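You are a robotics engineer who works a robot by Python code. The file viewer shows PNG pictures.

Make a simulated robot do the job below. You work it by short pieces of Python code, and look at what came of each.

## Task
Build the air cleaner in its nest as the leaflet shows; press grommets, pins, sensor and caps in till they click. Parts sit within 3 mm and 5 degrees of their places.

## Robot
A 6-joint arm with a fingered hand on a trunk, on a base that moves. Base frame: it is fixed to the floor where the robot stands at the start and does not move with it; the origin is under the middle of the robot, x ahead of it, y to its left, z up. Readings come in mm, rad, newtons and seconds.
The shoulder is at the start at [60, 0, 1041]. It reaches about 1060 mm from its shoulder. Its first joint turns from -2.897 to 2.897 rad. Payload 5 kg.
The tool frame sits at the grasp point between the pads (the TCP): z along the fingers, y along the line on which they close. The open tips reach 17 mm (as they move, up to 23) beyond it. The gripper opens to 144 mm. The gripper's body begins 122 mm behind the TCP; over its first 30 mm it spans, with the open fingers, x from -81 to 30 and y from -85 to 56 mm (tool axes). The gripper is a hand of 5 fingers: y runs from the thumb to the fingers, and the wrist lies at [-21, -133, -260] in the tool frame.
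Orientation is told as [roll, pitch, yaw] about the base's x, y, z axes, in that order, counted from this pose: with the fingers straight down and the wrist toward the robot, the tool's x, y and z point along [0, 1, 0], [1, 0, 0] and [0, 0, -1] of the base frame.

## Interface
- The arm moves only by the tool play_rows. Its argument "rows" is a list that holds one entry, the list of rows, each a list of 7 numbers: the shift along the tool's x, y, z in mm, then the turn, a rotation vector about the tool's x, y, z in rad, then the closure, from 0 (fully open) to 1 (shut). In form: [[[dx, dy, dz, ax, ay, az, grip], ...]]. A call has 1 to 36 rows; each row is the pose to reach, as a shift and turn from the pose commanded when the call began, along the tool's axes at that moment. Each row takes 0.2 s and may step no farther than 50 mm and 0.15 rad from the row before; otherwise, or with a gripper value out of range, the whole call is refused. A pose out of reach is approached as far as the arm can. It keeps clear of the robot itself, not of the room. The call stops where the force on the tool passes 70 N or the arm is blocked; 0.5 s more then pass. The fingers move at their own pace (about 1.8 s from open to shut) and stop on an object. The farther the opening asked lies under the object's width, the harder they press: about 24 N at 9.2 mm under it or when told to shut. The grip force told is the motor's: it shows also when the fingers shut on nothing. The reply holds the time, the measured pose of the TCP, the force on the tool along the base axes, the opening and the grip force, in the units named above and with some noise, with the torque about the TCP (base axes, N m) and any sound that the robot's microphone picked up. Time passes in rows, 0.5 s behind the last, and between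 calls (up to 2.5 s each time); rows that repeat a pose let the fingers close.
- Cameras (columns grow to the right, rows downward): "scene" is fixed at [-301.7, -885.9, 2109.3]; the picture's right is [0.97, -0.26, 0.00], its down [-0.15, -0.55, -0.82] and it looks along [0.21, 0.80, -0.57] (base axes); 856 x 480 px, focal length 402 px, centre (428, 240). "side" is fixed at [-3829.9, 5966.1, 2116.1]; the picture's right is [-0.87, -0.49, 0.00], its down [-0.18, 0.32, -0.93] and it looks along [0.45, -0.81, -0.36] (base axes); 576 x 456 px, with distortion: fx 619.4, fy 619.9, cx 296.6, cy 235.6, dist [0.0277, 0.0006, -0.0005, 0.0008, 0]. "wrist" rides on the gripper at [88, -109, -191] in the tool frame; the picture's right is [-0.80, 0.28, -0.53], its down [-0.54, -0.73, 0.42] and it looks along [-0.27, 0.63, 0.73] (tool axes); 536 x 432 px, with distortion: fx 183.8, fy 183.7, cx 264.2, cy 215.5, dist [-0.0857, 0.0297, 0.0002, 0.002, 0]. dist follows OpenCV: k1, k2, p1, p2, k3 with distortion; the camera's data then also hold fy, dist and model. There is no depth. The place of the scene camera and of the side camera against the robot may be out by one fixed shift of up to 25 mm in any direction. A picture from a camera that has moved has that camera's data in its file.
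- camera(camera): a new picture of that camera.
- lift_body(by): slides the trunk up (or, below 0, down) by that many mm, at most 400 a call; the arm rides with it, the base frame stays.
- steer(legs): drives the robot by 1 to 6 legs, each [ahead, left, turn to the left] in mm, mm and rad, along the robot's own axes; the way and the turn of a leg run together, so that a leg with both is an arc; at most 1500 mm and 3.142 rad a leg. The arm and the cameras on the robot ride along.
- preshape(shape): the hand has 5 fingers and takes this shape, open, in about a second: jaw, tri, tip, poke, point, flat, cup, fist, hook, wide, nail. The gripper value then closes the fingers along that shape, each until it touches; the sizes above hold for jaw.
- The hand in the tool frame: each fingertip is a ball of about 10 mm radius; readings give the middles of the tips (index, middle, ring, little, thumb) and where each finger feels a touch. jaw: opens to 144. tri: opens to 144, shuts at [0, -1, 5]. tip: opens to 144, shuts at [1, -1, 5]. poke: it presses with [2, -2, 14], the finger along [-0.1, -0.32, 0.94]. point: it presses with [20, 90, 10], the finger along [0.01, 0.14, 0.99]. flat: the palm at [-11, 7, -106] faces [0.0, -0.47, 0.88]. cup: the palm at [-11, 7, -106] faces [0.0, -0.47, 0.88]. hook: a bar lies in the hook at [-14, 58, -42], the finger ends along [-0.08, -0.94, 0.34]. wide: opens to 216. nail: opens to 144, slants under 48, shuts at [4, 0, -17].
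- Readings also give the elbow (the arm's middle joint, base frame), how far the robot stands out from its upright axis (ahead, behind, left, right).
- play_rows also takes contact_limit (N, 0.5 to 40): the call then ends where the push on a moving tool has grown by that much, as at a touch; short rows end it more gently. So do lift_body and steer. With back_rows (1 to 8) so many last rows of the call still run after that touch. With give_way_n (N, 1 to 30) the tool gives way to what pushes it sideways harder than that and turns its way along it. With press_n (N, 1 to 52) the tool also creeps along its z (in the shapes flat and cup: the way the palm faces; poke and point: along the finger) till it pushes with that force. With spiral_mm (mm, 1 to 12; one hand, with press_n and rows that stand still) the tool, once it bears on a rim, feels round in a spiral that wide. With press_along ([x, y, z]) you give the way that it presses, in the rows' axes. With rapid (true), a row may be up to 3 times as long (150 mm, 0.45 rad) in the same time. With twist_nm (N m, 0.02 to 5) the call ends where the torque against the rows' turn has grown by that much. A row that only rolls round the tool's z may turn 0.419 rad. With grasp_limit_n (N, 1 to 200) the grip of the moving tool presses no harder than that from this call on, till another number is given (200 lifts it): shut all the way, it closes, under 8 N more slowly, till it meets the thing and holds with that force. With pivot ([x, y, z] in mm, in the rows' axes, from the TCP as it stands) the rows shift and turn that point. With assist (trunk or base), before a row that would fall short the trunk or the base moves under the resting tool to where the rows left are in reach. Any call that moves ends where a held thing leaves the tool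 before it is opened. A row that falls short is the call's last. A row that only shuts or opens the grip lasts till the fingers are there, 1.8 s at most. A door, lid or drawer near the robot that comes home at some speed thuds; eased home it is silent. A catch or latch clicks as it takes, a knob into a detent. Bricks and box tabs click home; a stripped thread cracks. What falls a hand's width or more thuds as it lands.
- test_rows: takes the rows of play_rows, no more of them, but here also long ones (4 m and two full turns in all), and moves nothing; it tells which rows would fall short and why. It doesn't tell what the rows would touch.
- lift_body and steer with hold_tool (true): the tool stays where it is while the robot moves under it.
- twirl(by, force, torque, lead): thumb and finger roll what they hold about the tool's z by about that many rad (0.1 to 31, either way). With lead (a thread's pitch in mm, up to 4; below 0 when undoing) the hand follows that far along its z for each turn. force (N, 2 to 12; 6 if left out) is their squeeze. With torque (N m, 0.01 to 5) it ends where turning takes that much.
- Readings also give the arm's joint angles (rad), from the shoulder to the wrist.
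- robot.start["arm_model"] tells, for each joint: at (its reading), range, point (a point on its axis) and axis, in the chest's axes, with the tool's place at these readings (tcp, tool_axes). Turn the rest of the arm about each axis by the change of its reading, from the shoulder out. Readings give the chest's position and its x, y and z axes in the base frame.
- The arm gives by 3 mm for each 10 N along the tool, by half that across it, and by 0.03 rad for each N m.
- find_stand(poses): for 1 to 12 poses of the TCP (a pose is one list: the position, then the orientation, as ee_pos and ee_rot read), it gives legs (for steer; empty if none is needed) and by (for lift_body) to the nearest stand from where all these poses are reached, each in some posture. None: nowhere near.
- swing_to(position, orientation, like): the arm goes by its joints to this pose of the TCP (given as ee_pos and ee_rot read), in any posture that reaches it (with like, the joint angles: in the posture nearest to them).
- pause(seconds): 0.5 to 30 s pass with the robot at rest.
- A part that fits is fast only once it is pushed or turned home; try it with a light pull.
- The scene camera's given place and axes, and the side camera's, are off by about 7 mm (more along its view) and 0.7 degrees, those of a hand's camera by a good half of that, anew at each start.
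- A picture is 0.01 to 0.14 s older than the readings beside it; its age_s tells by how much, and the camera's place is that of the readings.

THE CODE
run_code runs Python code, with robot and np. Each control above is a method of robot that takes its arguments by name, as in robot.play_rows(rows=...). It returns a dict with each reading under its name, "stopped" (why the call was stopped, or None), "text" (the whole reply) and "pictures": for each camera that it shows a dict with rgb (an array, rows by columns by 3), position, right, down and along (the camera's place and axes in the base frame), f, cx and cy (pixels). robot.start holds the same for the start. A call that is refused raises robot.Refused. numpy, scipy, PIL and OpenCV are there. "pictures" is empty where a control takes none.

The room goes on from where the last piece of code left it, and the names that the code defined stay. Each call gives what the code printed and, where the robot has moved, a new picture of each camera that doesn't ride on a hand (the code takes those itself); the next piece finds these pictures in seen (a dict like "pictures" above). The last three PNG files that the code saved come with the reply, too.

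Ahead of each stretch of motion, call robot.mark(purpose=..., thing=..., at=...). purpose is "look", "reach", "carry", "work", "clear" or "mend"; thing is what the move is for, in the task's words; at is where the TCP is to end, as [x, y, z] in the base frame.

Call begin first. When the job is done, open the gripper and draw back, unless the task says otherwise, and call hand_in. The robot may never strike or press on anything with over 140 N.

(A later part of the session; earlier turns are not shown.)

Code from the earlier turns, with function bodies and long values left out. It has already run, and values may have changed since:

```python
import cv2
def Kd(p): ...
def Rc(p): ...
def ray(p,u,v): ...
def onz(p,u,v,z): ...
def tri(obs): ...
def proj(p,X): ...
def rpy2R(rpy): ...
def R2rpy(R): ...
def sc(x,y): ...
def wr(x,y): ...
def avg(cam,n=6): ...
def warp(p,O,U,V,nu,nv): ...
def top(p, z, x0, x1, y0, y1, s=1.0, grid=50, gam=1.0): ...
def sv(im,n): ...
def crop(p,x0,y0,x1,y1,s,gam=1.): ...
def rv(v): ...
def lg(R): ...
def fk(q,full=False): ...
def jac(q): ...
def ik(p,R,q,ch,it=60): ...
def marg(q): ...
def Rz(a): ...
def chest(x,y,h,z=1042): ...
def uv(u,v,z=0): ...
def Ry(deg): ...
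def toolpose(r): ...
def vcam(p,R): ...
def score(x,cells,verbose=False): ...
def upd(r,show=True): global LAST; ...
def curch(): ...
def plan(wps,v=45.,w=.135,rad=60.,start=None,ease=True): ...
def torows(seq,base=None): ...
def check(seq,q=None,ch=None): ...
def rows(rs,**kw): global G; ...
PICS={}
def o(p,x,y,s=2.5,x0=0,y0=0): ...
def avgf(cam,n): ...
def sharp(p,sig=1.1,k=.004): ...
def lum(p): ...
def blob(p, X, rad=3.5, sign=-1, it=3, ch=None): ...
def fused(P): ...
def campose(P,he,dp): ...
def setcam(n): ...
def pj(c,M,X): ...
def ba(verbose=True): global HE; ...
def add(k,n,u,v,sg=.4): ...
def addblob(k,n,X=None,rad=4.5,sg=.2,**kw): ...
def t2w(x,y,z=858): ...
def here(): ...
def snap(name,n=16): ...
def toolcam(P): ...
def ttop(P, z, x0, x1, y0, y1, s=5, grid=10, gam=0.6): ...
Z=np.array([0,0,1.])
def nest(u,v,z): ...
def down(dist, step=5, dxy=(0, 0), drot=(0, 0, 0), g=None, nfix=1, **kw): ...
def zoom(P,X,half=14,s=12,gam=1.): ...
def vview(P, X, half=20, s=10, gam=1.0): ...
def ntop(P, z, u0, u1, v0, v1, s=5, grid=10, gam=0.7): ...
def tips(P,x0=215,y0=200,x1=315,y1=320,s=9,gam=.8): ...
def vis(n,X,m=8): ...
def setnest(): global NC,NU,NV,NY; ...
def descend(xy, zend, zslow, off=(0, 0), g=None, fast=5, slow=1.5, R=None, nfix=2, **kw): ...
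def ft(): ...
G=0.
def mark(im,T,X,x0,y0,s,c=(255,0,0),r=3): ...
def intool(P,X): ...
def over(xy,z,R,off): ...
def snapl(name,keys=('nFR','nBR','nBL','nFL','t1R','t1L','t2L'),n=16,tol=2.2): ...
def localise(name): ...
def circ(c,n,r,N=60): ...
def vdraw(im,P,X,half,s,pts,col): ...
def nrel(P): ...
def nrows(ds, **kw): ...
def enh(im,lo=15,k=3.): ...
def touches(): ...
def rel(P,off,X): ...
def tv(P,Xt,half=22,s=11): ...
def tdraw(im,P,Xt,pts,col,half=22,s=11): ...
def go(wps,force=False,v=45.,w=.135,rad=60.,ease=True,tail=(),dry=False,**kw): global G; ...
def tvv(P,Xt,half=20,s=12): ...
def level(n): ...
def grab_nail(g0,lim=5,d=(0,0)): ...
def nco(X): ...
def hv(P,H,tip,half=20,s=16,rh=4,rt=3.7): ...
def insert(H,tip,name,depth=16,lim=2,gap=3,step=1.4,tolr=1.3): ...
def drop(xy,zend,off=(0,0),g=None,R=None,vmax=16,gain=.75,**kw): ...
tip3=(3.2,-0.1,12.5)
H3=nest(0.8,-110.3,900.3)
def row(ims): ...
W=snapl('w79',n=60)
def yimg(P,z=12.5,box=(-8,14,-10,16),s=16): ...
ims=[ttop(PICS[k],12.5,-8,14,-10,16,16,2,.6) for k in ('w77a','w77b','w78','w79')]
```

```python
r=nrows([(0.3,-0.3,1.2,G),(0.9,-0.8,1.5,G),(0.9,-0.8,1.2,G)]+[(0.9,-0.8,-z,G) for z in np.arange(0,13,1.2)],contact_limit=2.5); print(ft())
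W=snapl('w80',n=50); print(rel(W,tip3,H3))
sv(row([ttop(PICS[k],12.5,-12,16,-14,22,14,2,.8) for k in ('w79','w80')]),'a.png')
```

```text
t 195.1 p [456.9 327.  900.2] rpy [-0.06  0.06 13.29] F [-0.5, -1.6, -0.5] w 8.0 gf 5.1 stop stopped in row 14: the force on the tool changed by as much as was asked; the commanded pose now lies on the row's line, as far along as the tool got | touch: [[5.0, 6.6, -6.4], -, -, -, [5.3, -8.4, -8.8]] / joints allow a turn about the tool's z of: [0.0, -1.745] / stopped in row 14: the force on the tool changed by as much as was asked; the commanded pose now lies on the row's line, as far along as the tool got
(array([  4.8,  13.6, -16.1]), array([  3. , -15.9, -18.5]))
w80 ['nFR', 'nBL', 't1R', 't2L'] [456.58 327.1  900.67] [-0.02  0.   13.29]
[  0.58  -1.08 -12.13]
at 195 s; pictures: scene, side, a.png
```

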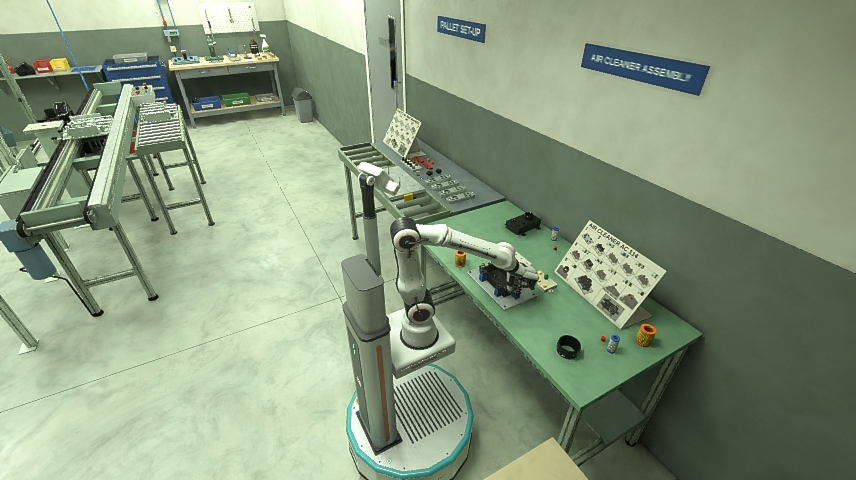

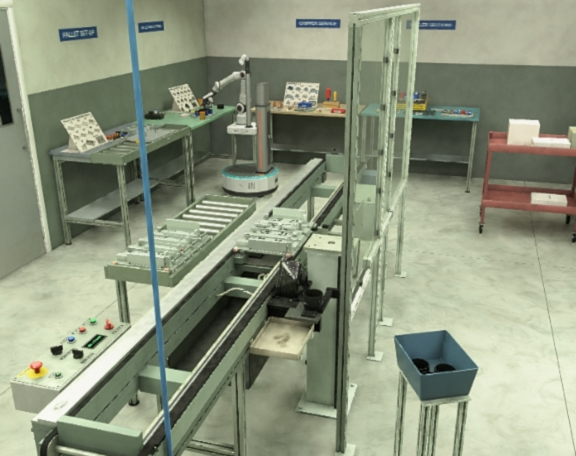

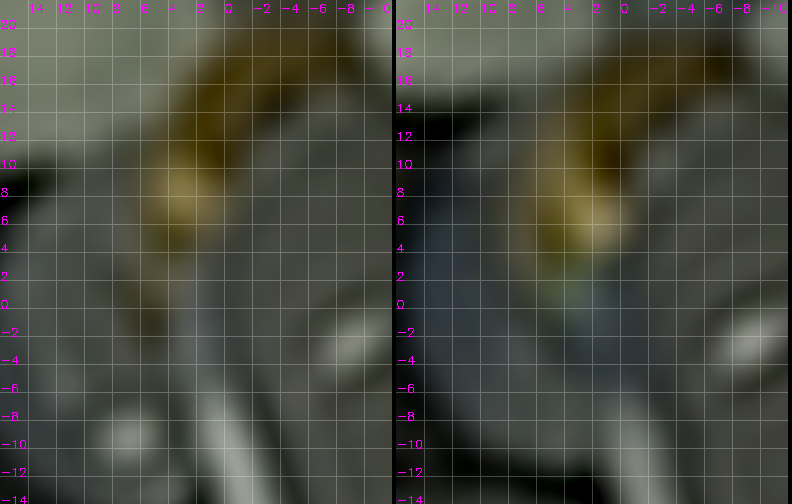

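```python
robot.mark(purpose="clear", thing="brass sleeve", at=[456,327,945])
r=nrows([(0,0,0,.87),(0,0,1,.87),(0,0,6,.87),(0,0,18,.85),(0,0,34,.8),(0,0,46,.75)])
W=snapl('w81',n=40)
sv(row([vview(W,nest(1,-110.5,903),22,12),vview(W,nest(-26,112,903),22,12),vview(W,nest(28,112,903),22,12)]),'a.png')
sv(ntop(W,909.3,-40,40,-150,-70,8,5),'b.png'); sv(W['rgb'],'c.png')
```

```text
t 197.5 p [456.3 325.9 945.4] rpy [-0.11 -0.17 13.12] F [-0.6, -0.8, -0.4] w 31.3 gf 0.1 stop None | joints allow a turn about the tool's z of: [0.0, -1.745]
w81 ['nFR', 'nBR', 'nBL', 't1R', 't2L'] [455.78 326.6  945.92] [-0.06 -0.14 13.18]
at 197 s; pictures: scene, side, a.png, b.png, c.png
```

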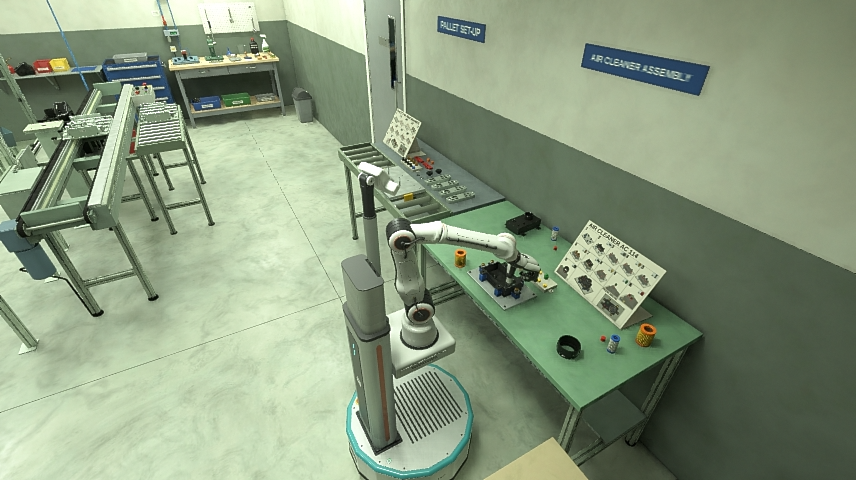

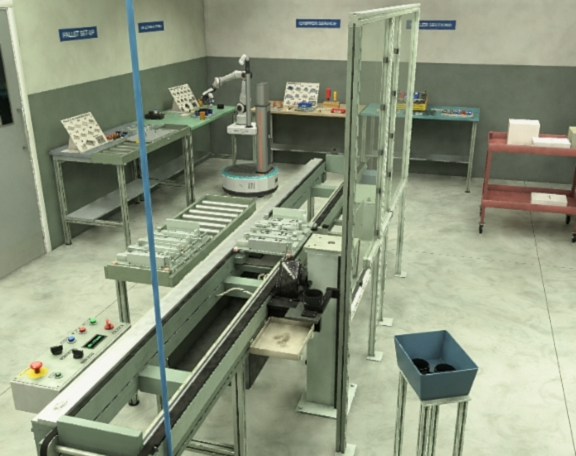

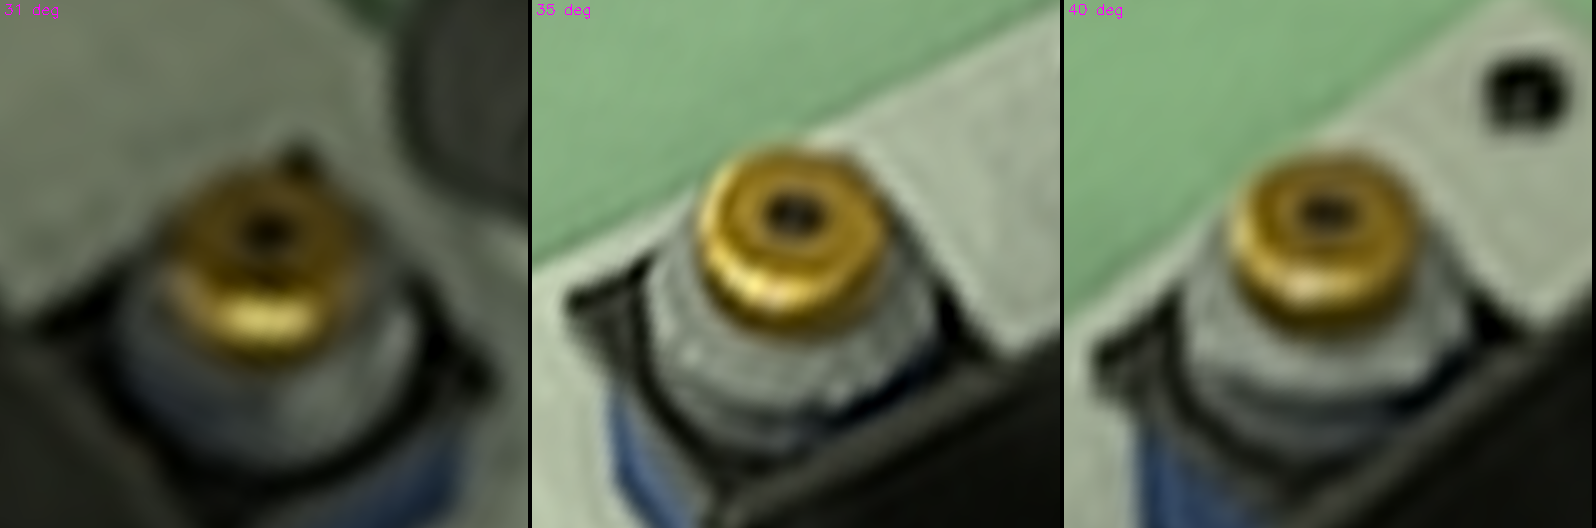

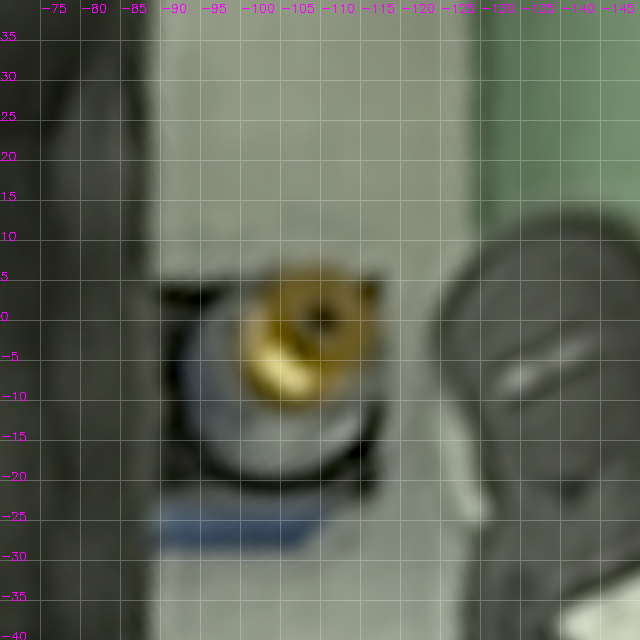

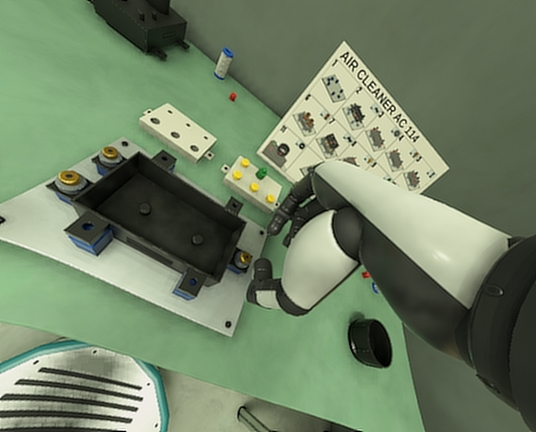

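```python
def views(X,half,s,names=None,n=6,gam=.7):
    X=np.array(X,float); c=[]
    for k in (names or PICS):
        P=PICS[k]
        if vis(k,X,12): c.append(k)
    return c
for nm,X in dict(blR=(680,-50,885),blL=(855,712,885),orL=(300,640,890),orR=(835,-50,890),ring=(495,5,870),cover=(780,865,880),peg=nest(0,0,870)).items():
    print(nm,[(k,tuple(np.round(PICS[k]['position']).astype(int).tolist())) for k in views(X,0,0)][::3])
```

```text
blR [('w0', (17, 489, 1292)), ('w3', (555, 277, 1135)), ('w6', (374, 420, 1217)), ('w32', (504, 697, 1089)), ('w35', (303, 609, 1113)), ('w38', (301, 609, 1077)), ('w41', (462, 717, 1054)), ('w45', (272, 580, 1108)), ('w48', (270, 580, 1102)), ('w51', (323, 608, 1126)), ('w61b', (251, 601, 1109)), ('w64', (251, 599, 1093)), ('w71a', (303, 611, 1109)), ('w76', (325, 387, 1129)), ('w78', (324, 388, 1104)), ('w81', (325, 386, 1138))]
blL [('w0', (17, 489, 1292)), ('w5', (374, 420, 1285)), ('w8', (325, 941, 1076)), ('w32', (504, 697, 1089)), ('w35', (303, 609, 1113)), ('w38', (301, 609, 1077)), ('w41', (462, 717, 1054)), ('w44', (263, 550, 1108)), ('w47', (269, 580, 1102)), ('w50', (252, 598, 1087)), ('w53', (470, 676, 1055)), ('w56', (469, 677, 1053)), ('w59', (469, 679, 1082)), ('w61b', (251, 601, 1109)), ('w64', (251, 599, 1093)), ('w67', (474, 635, 1057)), ('w70', (303, 611, 1121)), ('w72', (343, 613, 1127)), ('w75', (488, 595, 1086)), ('w77b', (326, 388, 1104)), ('w80', (326, 387, 1093))]
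orL [('w0', (17, 489, 1292)), ('w11', (562, 380, 1148)), ('w14', (558, 379, 1148)), ('w17', (713, 559, 1094)), ('w20', (710, 560, 1052)), ('w23', (582, 274, 1084)), ('w26', (582, 276, 1095)), ('w29', (583, 275, 1088)), ('w35', (303, 609, 1113)), ('w38', (301, 609, 1077)), ('w44', (263, 550, 1108)), ('w47', (269, 580, 1102)), ('w50', (252, 598, 1087)), ('w61', (251, 601, 1109)), ('w63', (251, 599, 1096)), ('w70', (303, 611, 1121)), ('w72', (343, 613, 1127))]
orR [('w0', (17, 489, 1292)), ('w3', (555, 277, 1135)), ('w6', (374, 420, 1217)), ('w32', (504, 697, 1089)), ('w35', (303, 609, 1113)), ('w38', (301, 609, 1077)), ('w41', (462, 717, 1054)), ('w44', (263, 550, 1108)), ('w47', (269, 580, 1102)), ('w50', (252, 598, 1087)), ('w53', (470, 676, 1055)), ('w56', (469, 677, 1053)), ('w59', (469, 679, 1082)), ('w61b', (251, 601, 1109)), ('w64', (251, 599, 1093)), ('w67', (474, 635, 1057)), ('w70', (303, 611, 1121)), ('w72', (343, 613, 1127)), ('w75', (488, 595, 1086)), ('w77b', (326, 388, 1104)), ('w80', (326, 387, 1093))]
ring [('w0', (17, 489, 1292)), ('w5', (374, 420, 1285)), ('w15', (714, 561, 1103)), ('w18', (709, 560, 1057)), ('w21', (712, 561, 1078)), ('w31', (583, 275, 1121)), ('w34', (502, 697, 1052)), ('w37', (301, 609, 1078)), ('w40', (461, 717, 1056)), ('w43', (247, 597, 1114)), ('w47', (269, 580, 1102)), ('w50', (252, 598, 1087)), ('w61', (251, 601, 1109)), ('w63', (251, 599, 1096)), ('w70', (303, 611, 1121)), ('w76', (325, 387, 1129)), ('w78', (324, 388, 1104)), ('w81', (325, 386, 1138))]
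cover [('w0', (17, 489, 1292)), ('w6', (374, 420, 1217)), ('w9', (289, 942, 1073)), ('w36', (300, 608, 1088)), ('w39', (461, 717, 1089)), ('w42', (248, 596, 1113)), ('w45', (272, 580, 1108)), ('w48', (270, 580, 1102)), ('w51', (323, 608, 1126)), ('w54', (471, 678, 1053)), ('w57', (469, 678, 1055)), ('w60', (249, 597, 1122)), ('w62', (250, 600, 1109)), ('w65', (306, 609, 1128)), ('w68', (476, 635, 1052)), ('w71a', (303, 611, 1109)), ('w73', (487, 593, 1084)), ('w76', (325, 387, 1129))]
peg [('w0', (17, 489, 1292)), ('w5', (374, 420, 1285)), ('w8', (325, 941, 1076)), ('w13', (560, 378, 1085)), ('w16', (710, 556, 1077)), ('w19', (710, 561, 1052)), ('w22', (582, 274, 1119)), ('w25', (581, 275, 1081)), ('w28', (583, 274, 1098)), ('w31', (583, 275, 1121)), ('w34', (502, 697, 1052)), ('w37', (301, 609, 1078)), ('w40', (461, 717, 1056)), ('w43', (247, 597, 1114)), ('w46', (271, 580, 1104)), ('w49', (251, 596, 1101)), ('w60', (249, 597, 1122)), ('w62', (250, 600, 1109)), ('w65', (306, 609, 1128)), ('w71b', (304, 611, 1096)), ('w77a', (326, 386, 1107)), ('w79', (324, 388, 1104))]
at 197 s; pictures: none, as the robot has not moved
```

```python
def lab(im,t):
    im=np.ascontiguousarray(im); cv2.putText(im,t,(3,30),0,.5,(255,255,0),1); return im
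def grid(ims,n):
    rs=[row(ims[i:i+n]) for i in range(0,len(ims),n)]; w=max(r.shape[1] for r in rs)
    return np.vstack([np.pad(r,((0,4),(0,w-r.shape[1]),(0,0))) for r in rs])
sv(grid([lab(vview(PICS[k],(855,712,885),70,2.8),k) for k in ('w8','w32','w41','w59','w72','w75','w76','w81')],4),'a.png')
sv(grid([lab(vview(PICS[k],(680,-50,885),90,2.2),k) for k in ('w3','w6','w32','w59','w75','w76','w80','w81')],4),'b.png')
sv(grid([lab(enh(vview(PICS[k],nest(0,0,870),80,3.3),0,1.6) if False else vview(PICS[k],nest(0,0,870),80,3.3,.5),k) for k in ('w22','w31','w65','w72','w76','w81')],3),'c.png')
```

```text
at 197 s; pictures: a.png, b.png, c.png
```

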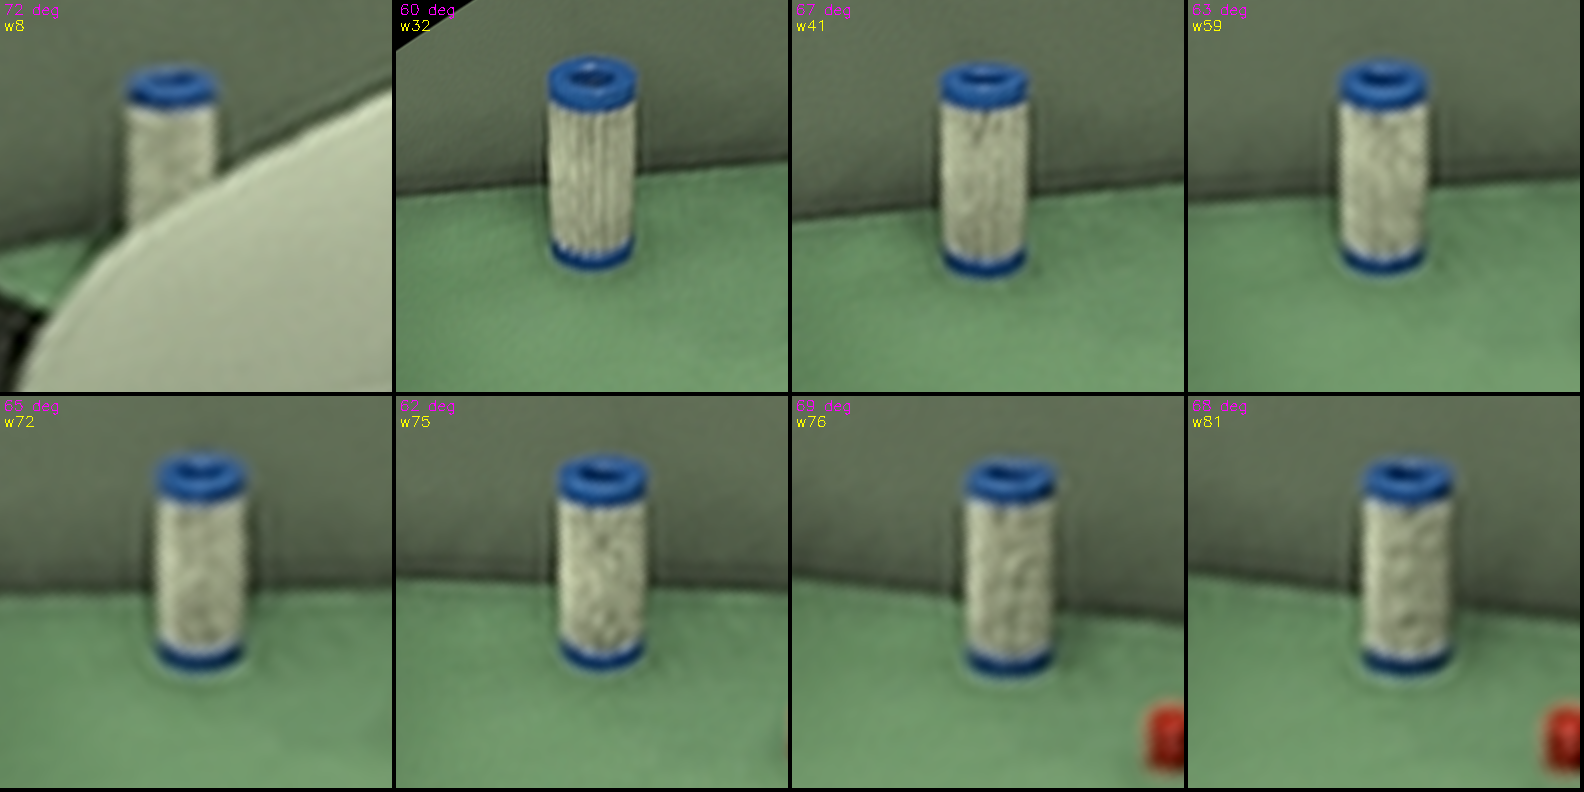

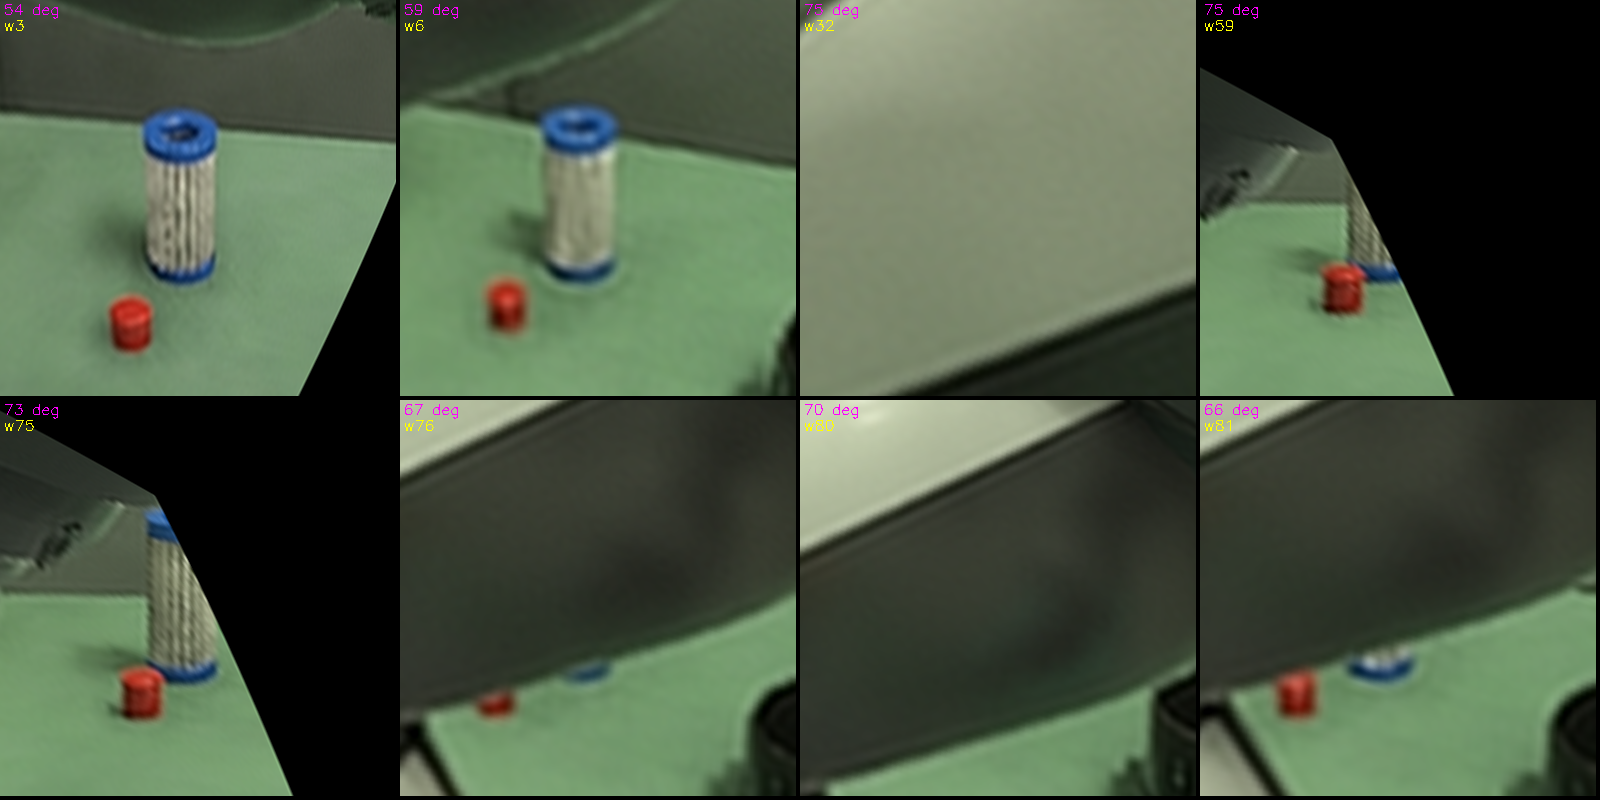

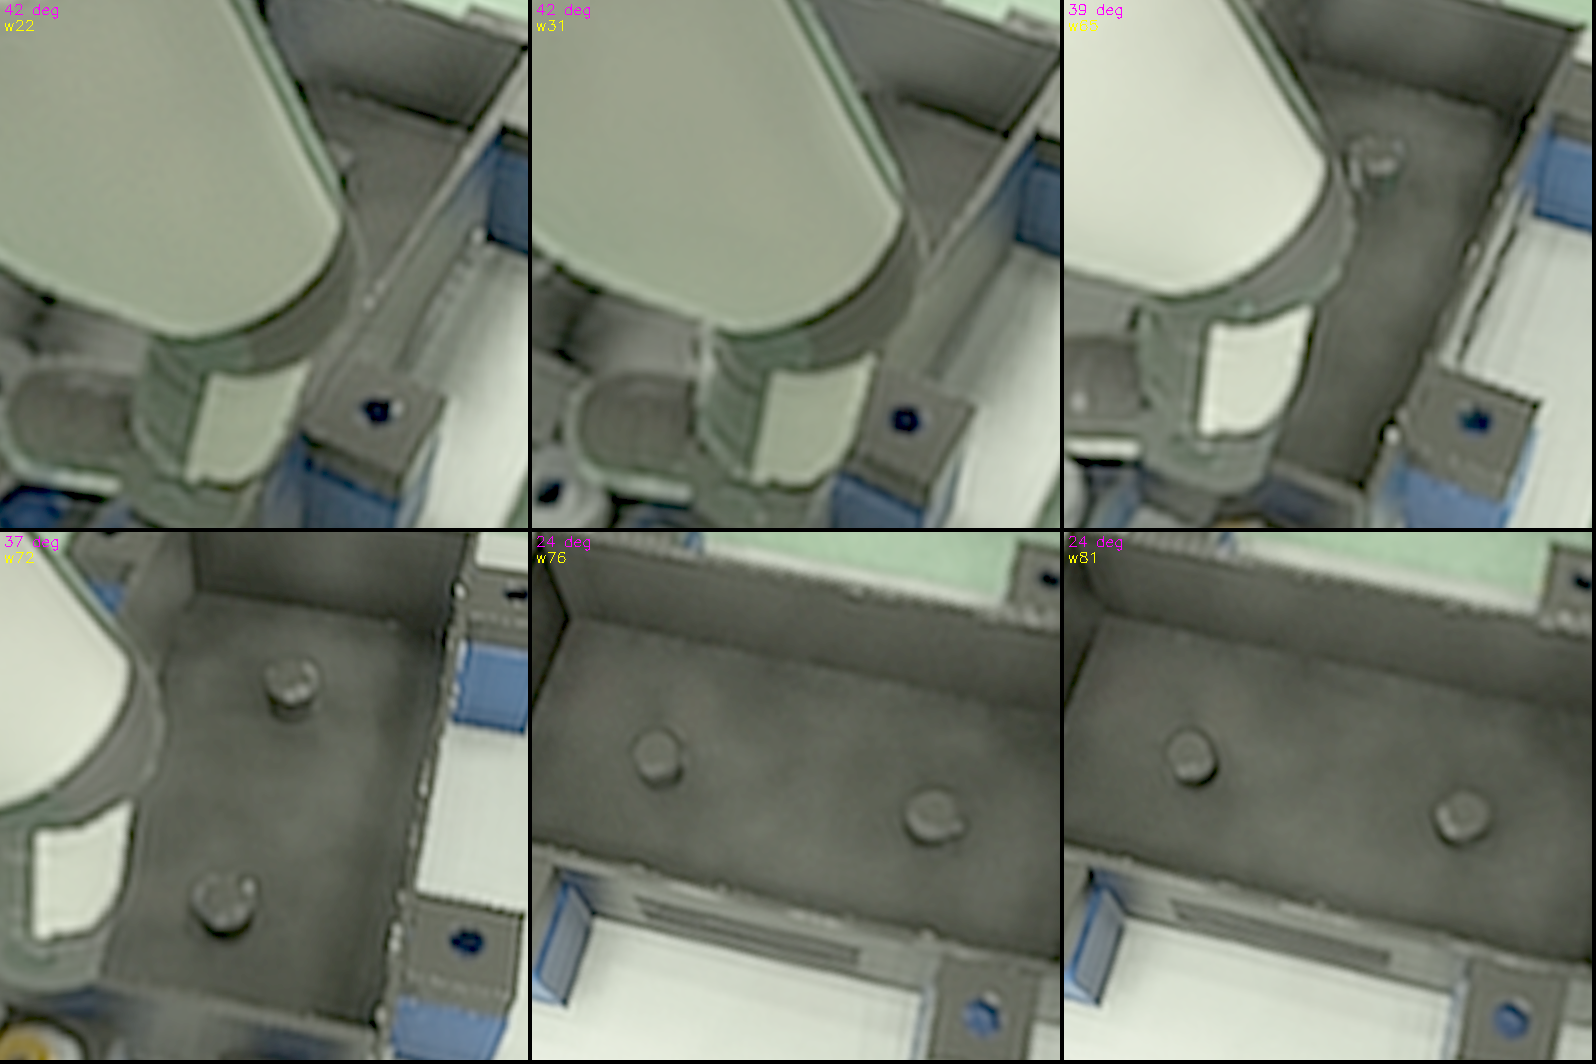

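```python
def vobs(k,X,half,s,px,py):
    P=PICS[k] if isinstance(k,str) else k; X=np.array(X,float); d=X-P['position']; d/=np.linalg.norm(d); rt=np.cross(d,Z); rt/=np.linalg.norm(rt); dn=np.cross(d,rt)
    Q=X+rt*(px/s-half)+dn*(py/s-half); u=proj(P,Q)[0]; return (P,u[0],u[1])
X=(855,712,885)
ob=[vobs(k,X,70,2.8,x-396*(i%4),y-396*(i//4)) for i,(k,x,y) in enumerate([('w8',171,81),('w32',592,77),('w41',984,80),('w59',1383,78),('w72',201,471),('w75',602,474),('w76',1010,474),('w81',1408,474)])]
print(tri(ob))
X=(680,-50,885)
ob=[vobs('w3',X,90,2.2,180,130),vobs('w6',X,90,2.2,579-400,125)]
print(tri(ob)); print([onz(*a,929) for a in ob])
S=avg('scene',12)
X=nest(0,0,870)
for a,b in (((658-532,756-532),(223,897-532)),((932-532,814-532),(293,679-532))):
    t=tri([vobs('w76',X,80,3.3,*a),vobs('w72',X,80,3.3,*b)]); print(nco(t[0]),t[1])
sv(row([ntop(PICS[k],876,-25,25,-65,65,6,5,.5) for k in ('w81','w72')]),'a.png')
sv(crop(S,540,310,680,370,10),'b.png')
```

```text
(array([873.16, 713.59, 923.36]), array([0.36, 0.81, 0.91, 0.52, 0.81, 0.53, 0.62, 0.67]))
(array([685.72, -43.46, 923.64]), array([0.04, 0.04]))
[array([682.37, -35.26, 929.  ]), array([680.04, -35.05, 929.  ])]
[  0.76  42.37 877.59] [0.82 0.82]
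[ -0.06 -40.72 879.09] [0.34 0.34]
at 197 s; pictures: a.png, b.png
```

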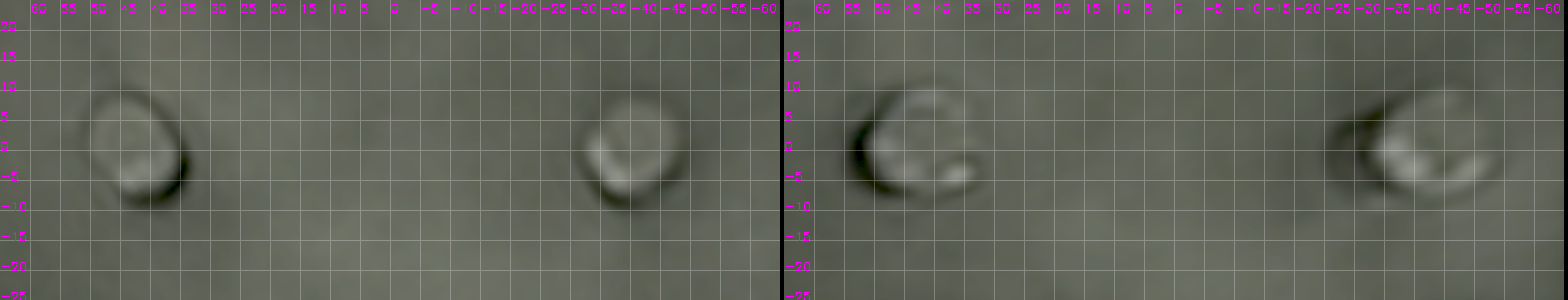

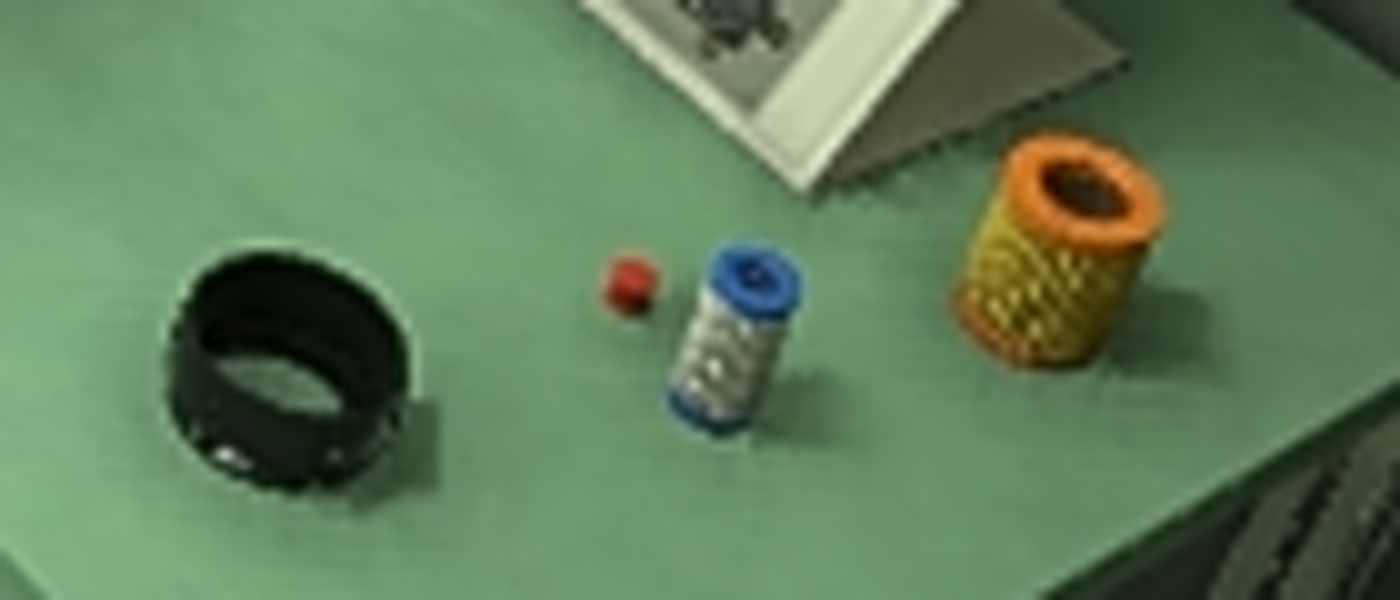

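```python
sv(grid([lab(vview(PICS[k],(780,865,890),135,2,.55),k) for k in ('w9','w32','w39','w59','w72','w75')],3),'a.png')
sv(grid([lab(vview(PICS[k],(300,640,890),70,2.8),k) for k in ('w0','w11','w17','w23','w35','w44','w61','w72')],4),'b.png')
sv(grid([lab(vview(PICS[k],(835,-50,890),90,2.2),k) for k in ('w0','w3','w4','w5','w6','w59','w66','w75')],4),'c.png')
```

```text
at 197 s; pictures: a.png, b.png, c.png
```

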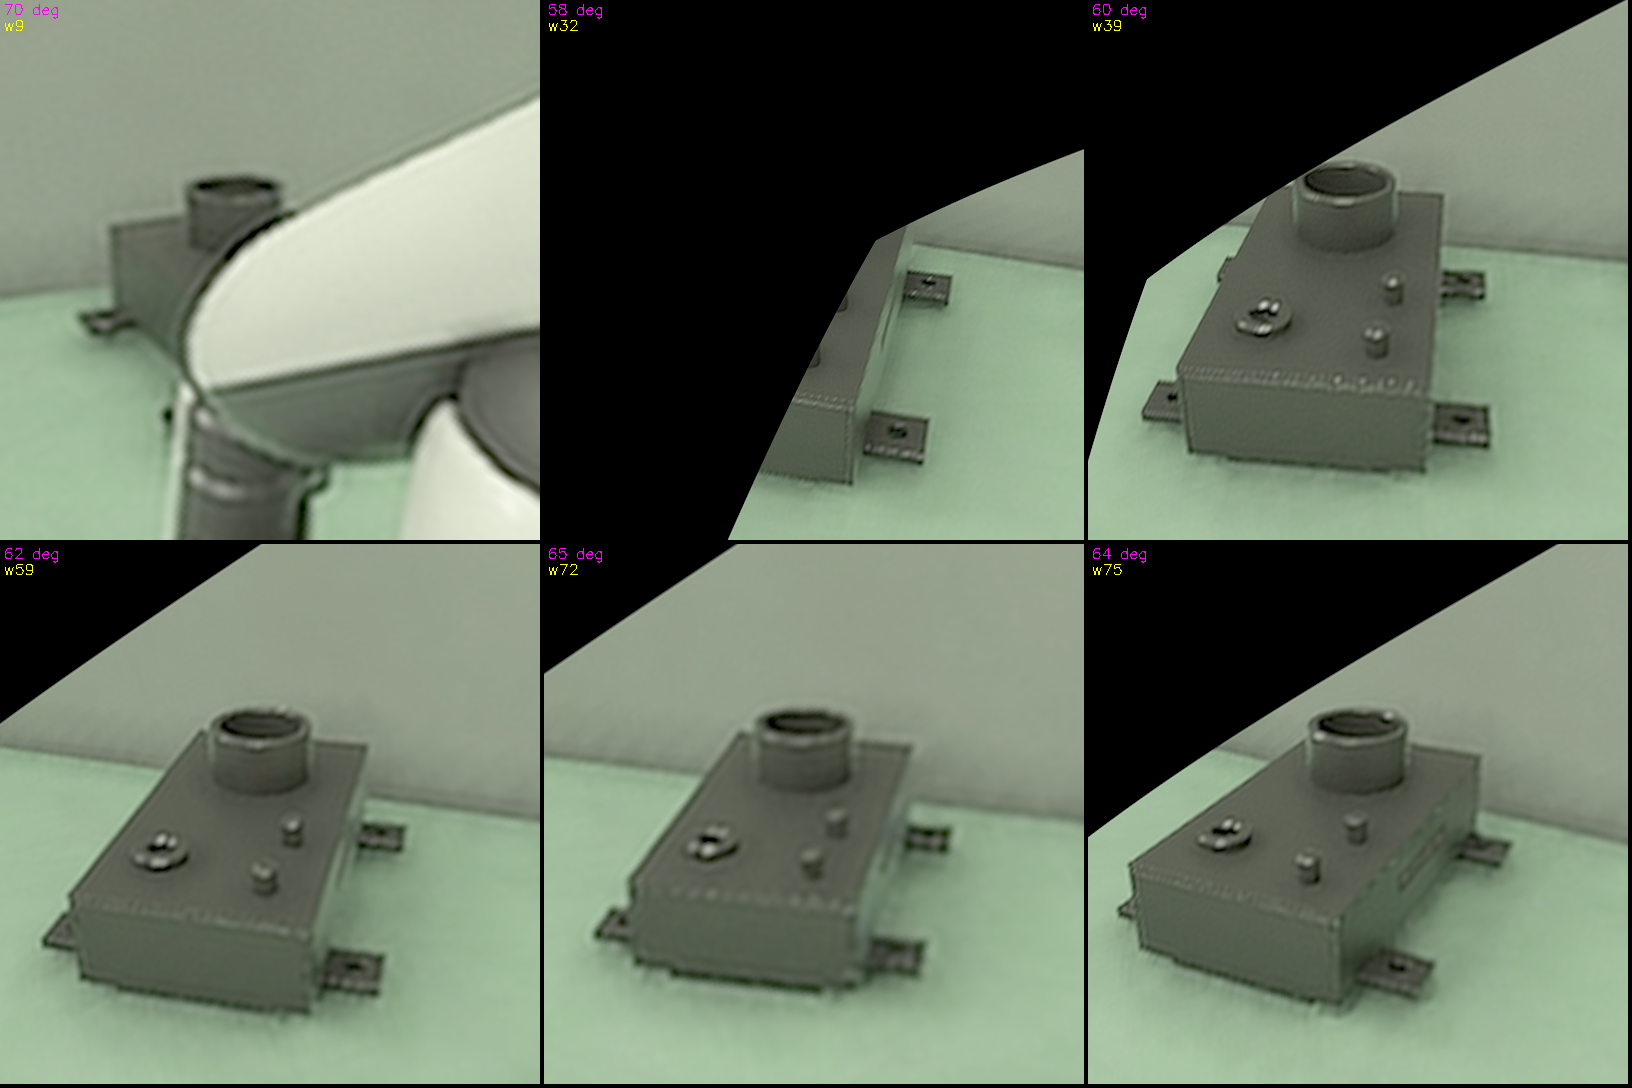

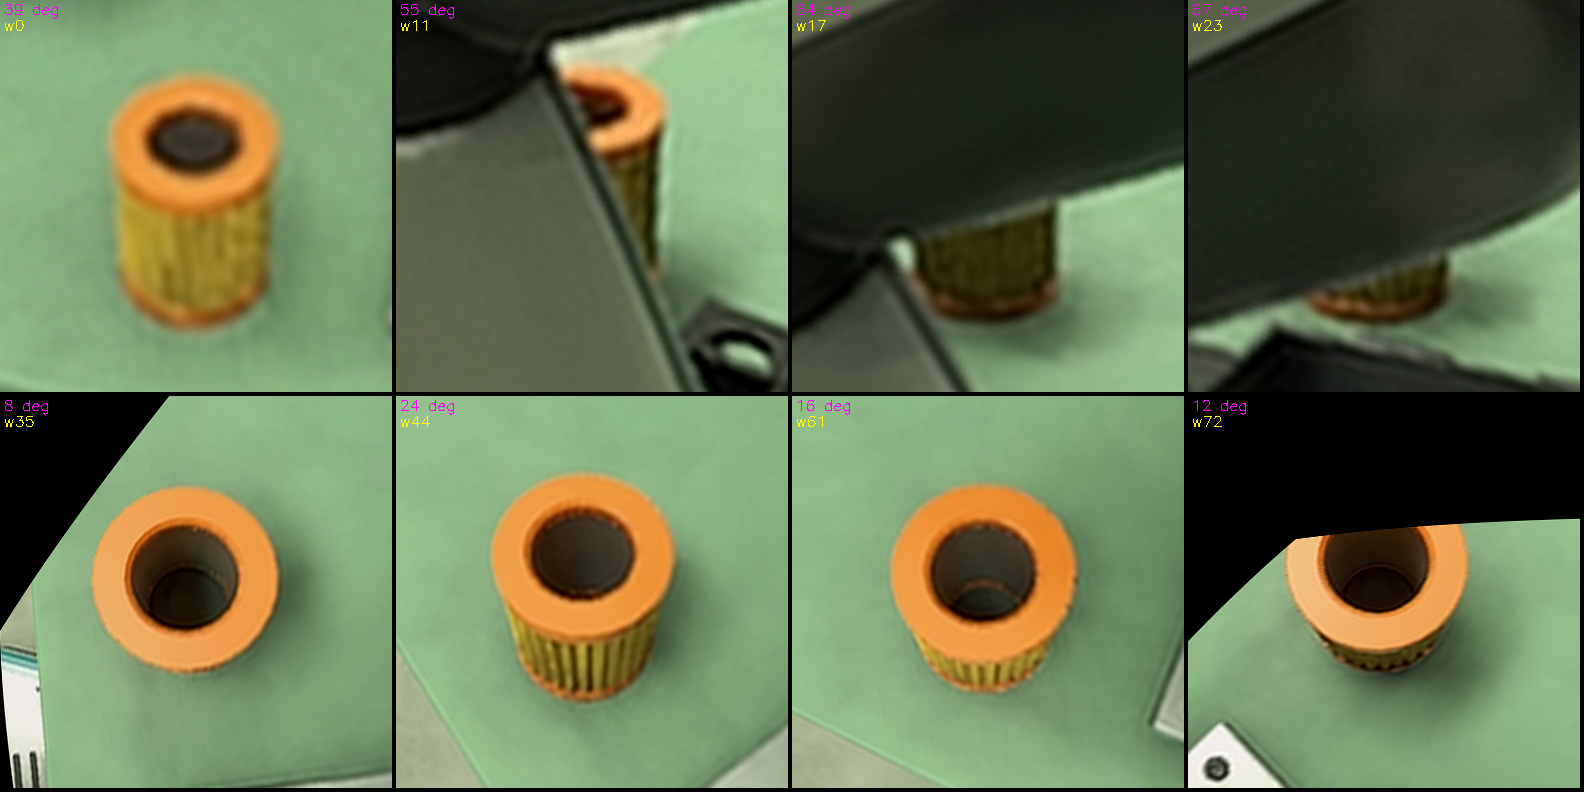

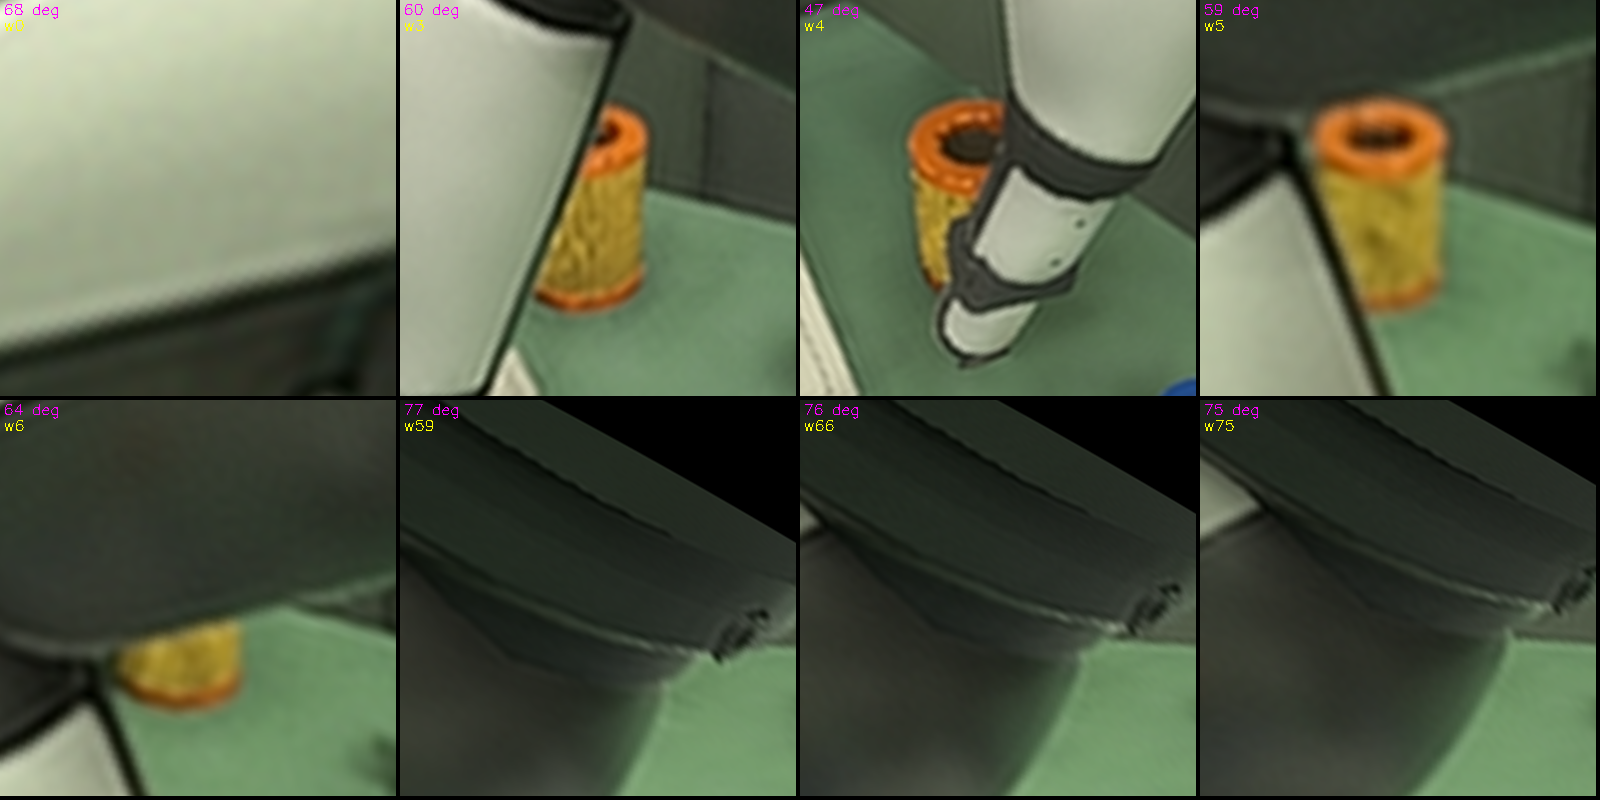

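```python
X=(300,640,890)
ob=[vobs(k,X,70,2.8,x,y) for k,x,y in [('w0',194,141),('w35',185,578-396),('w44',583-396,555-396),('w61',983-792,573-396)]]
oL=tri(ob); print('orL',oL)
X=(835,-50,890)
ob=[vobs('w5',X,90,2.2,1380-1200,136)]
print('orR',onz(*ob[0],oL[0][2]))
X=(780,865,890)
def cv(k,x,y):
    i=['w9','w32','w39','w59','w72','w75'].index(k); return vobs(k,X,135,2,x-544*(i%3),y-544*(i//3))
CV={}
CV['outlet']=tri([cv('w9',235,186),cv('w39',1345,181),cv('w59',261,725),cv('w72',805,723),cv('w75',1358,724)])
CV['lugNR']=tri([cv('w32',897,432),cv('w39',1462,419),cv('w59',354,967),cv('w75',1399,968)])
CV['lugFR']=tri([cv('w32',928,283),cv('w39',1464,280),cv('w59',382,833),cv('w75',1485,847)])
CV['boss']=tri([cv('w39',1264,311),cv('w59',161,848),cv('w72',712,839),cv('w75',1225,830)])
CV['nip1']=tri([cv('w39',1376,333),cv('w59',263,868),cv('w72',812,853),cv('w75',1308,858)])
CV['nip2']=tri([cv('w39',1393,281),cv('w59',291,823),cv('w72',836,816),cv('w75',1356,820)])
CV['cNL']=tri([cv('w39',1179,366),cv('w59',70,893),cv('w72',630,881),cv('w75',1130,864)])
CV['cNR']=tri([cv('w32',854,401),cv('w39',1428,389),cv('w59',311,930),cv('w75',1340,918)])
CV['cFR']=tri([cv('w39',1443,196),cv('w59',366,745),cv('w72',913,745),cv('w75',1479,757)])
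CV['cFL']=tri([cv('w9',110,226),cv('w59',201,733),cv('w72',741,733)])
CV['bNR']=tri([cv('w32',853,484),cv('w39',1425,470),cv('w59',309,1010),cv('w75',1342,1003)])
for k,v in CV.items(): print(k,v)
sv(top(PICS['w35'],oL[0][2],260,340,600,680,8,5),'a.png')
```

```text
orL (array([296.54, 638.98, 923.75]), array([0.3 , 0.29, 0.28, 0.36]))
orR [838.68 -42.37 923.75]
outlet (array([796.44, 879.97, 929.47]), array([0.19, 0.44, 0.5 , 0.8 , 0.18]))
lugNR (array([724.62, 790.26, 862.65]), array([0.18, 0.23, 0.42, 0.04]))
lugFR (array([839.4 , 827.73, 861.72]), array([0.66, 0.43, 0.89, 0.28]))
boss (array([701.79, 871.78, 908.19]), array([0.68, 0.57, 0.08, 0.11]))
nip1 (array([702.68, 821.41, 912.89]), array([0.92, 0.55, 0.74, 0.44]))
nip2 (array([741.43, 830.9 , 912.51]), array([0.48, 0.42, 0.4 , 0.3 ]))
cNL (array([662.35, 886.91, 901.94]), array([0.43, 0.22, 0.39, 0.3 ]))
cNR (array([695.69, 796.37, 898.04]), array([0.78, 0.47, 0.75, 0.51]))
cFR (array([859.1 , 849.03, 901.81]), array([0.66, 0.74, 1.24, 0.57]))
cFL (array([831.93, 942.83, 900.13]), array([0.31, 1.13, 0.85]))
bNR (array([693.85, 794.8 , 858.93]), array([1.06, 0.61, 0.84, 0.78]))
at 197 s; pictures: a.png
```

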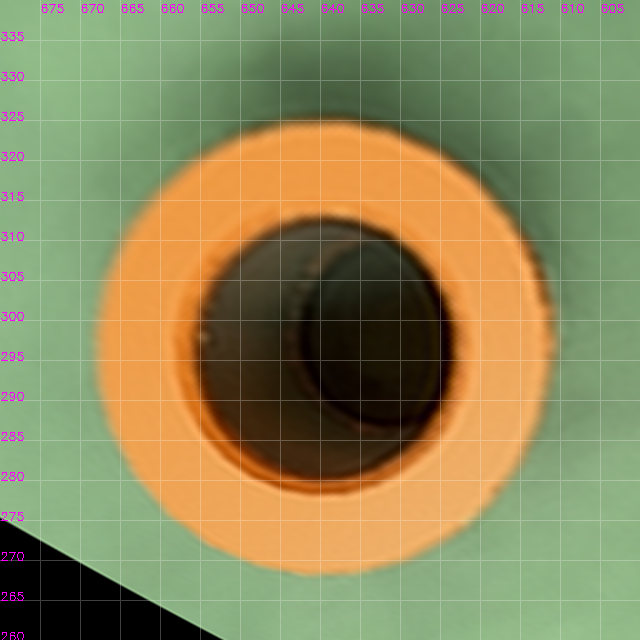

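```python
sv(crop(S,560,300,856,480,5,.8),'a.png')
sv(row([ntop(PICS[k],851,380,680,50,550,1.6,50) for k in ('w59','w75')]),'b.png')
print(nco([873.2,713.6,0]),nco([762,869,0]),nco([839,-42,0]),nco([686,-43,0]),nco([-63.4,290.4,0]),nco([297,639,0]))
print(S['position'],S.keys())
```

```text
[494.06 168.88   0.  ] [420.45 345.23   0.  ] [ 291.62 -559.9     0.  ] [ 142.28 -526.63    0.  ] [-513.5   -33.98    0.  ] [-84.22 225.12   0.  ]
[-301.7 -885.9 2109.3] dict_keys(['position', 'right', 'down', 'along', 'f', 'cx', 'cy', 'age_s', 'rgb'])
at 197 s; pictures: a.png, b.png
```

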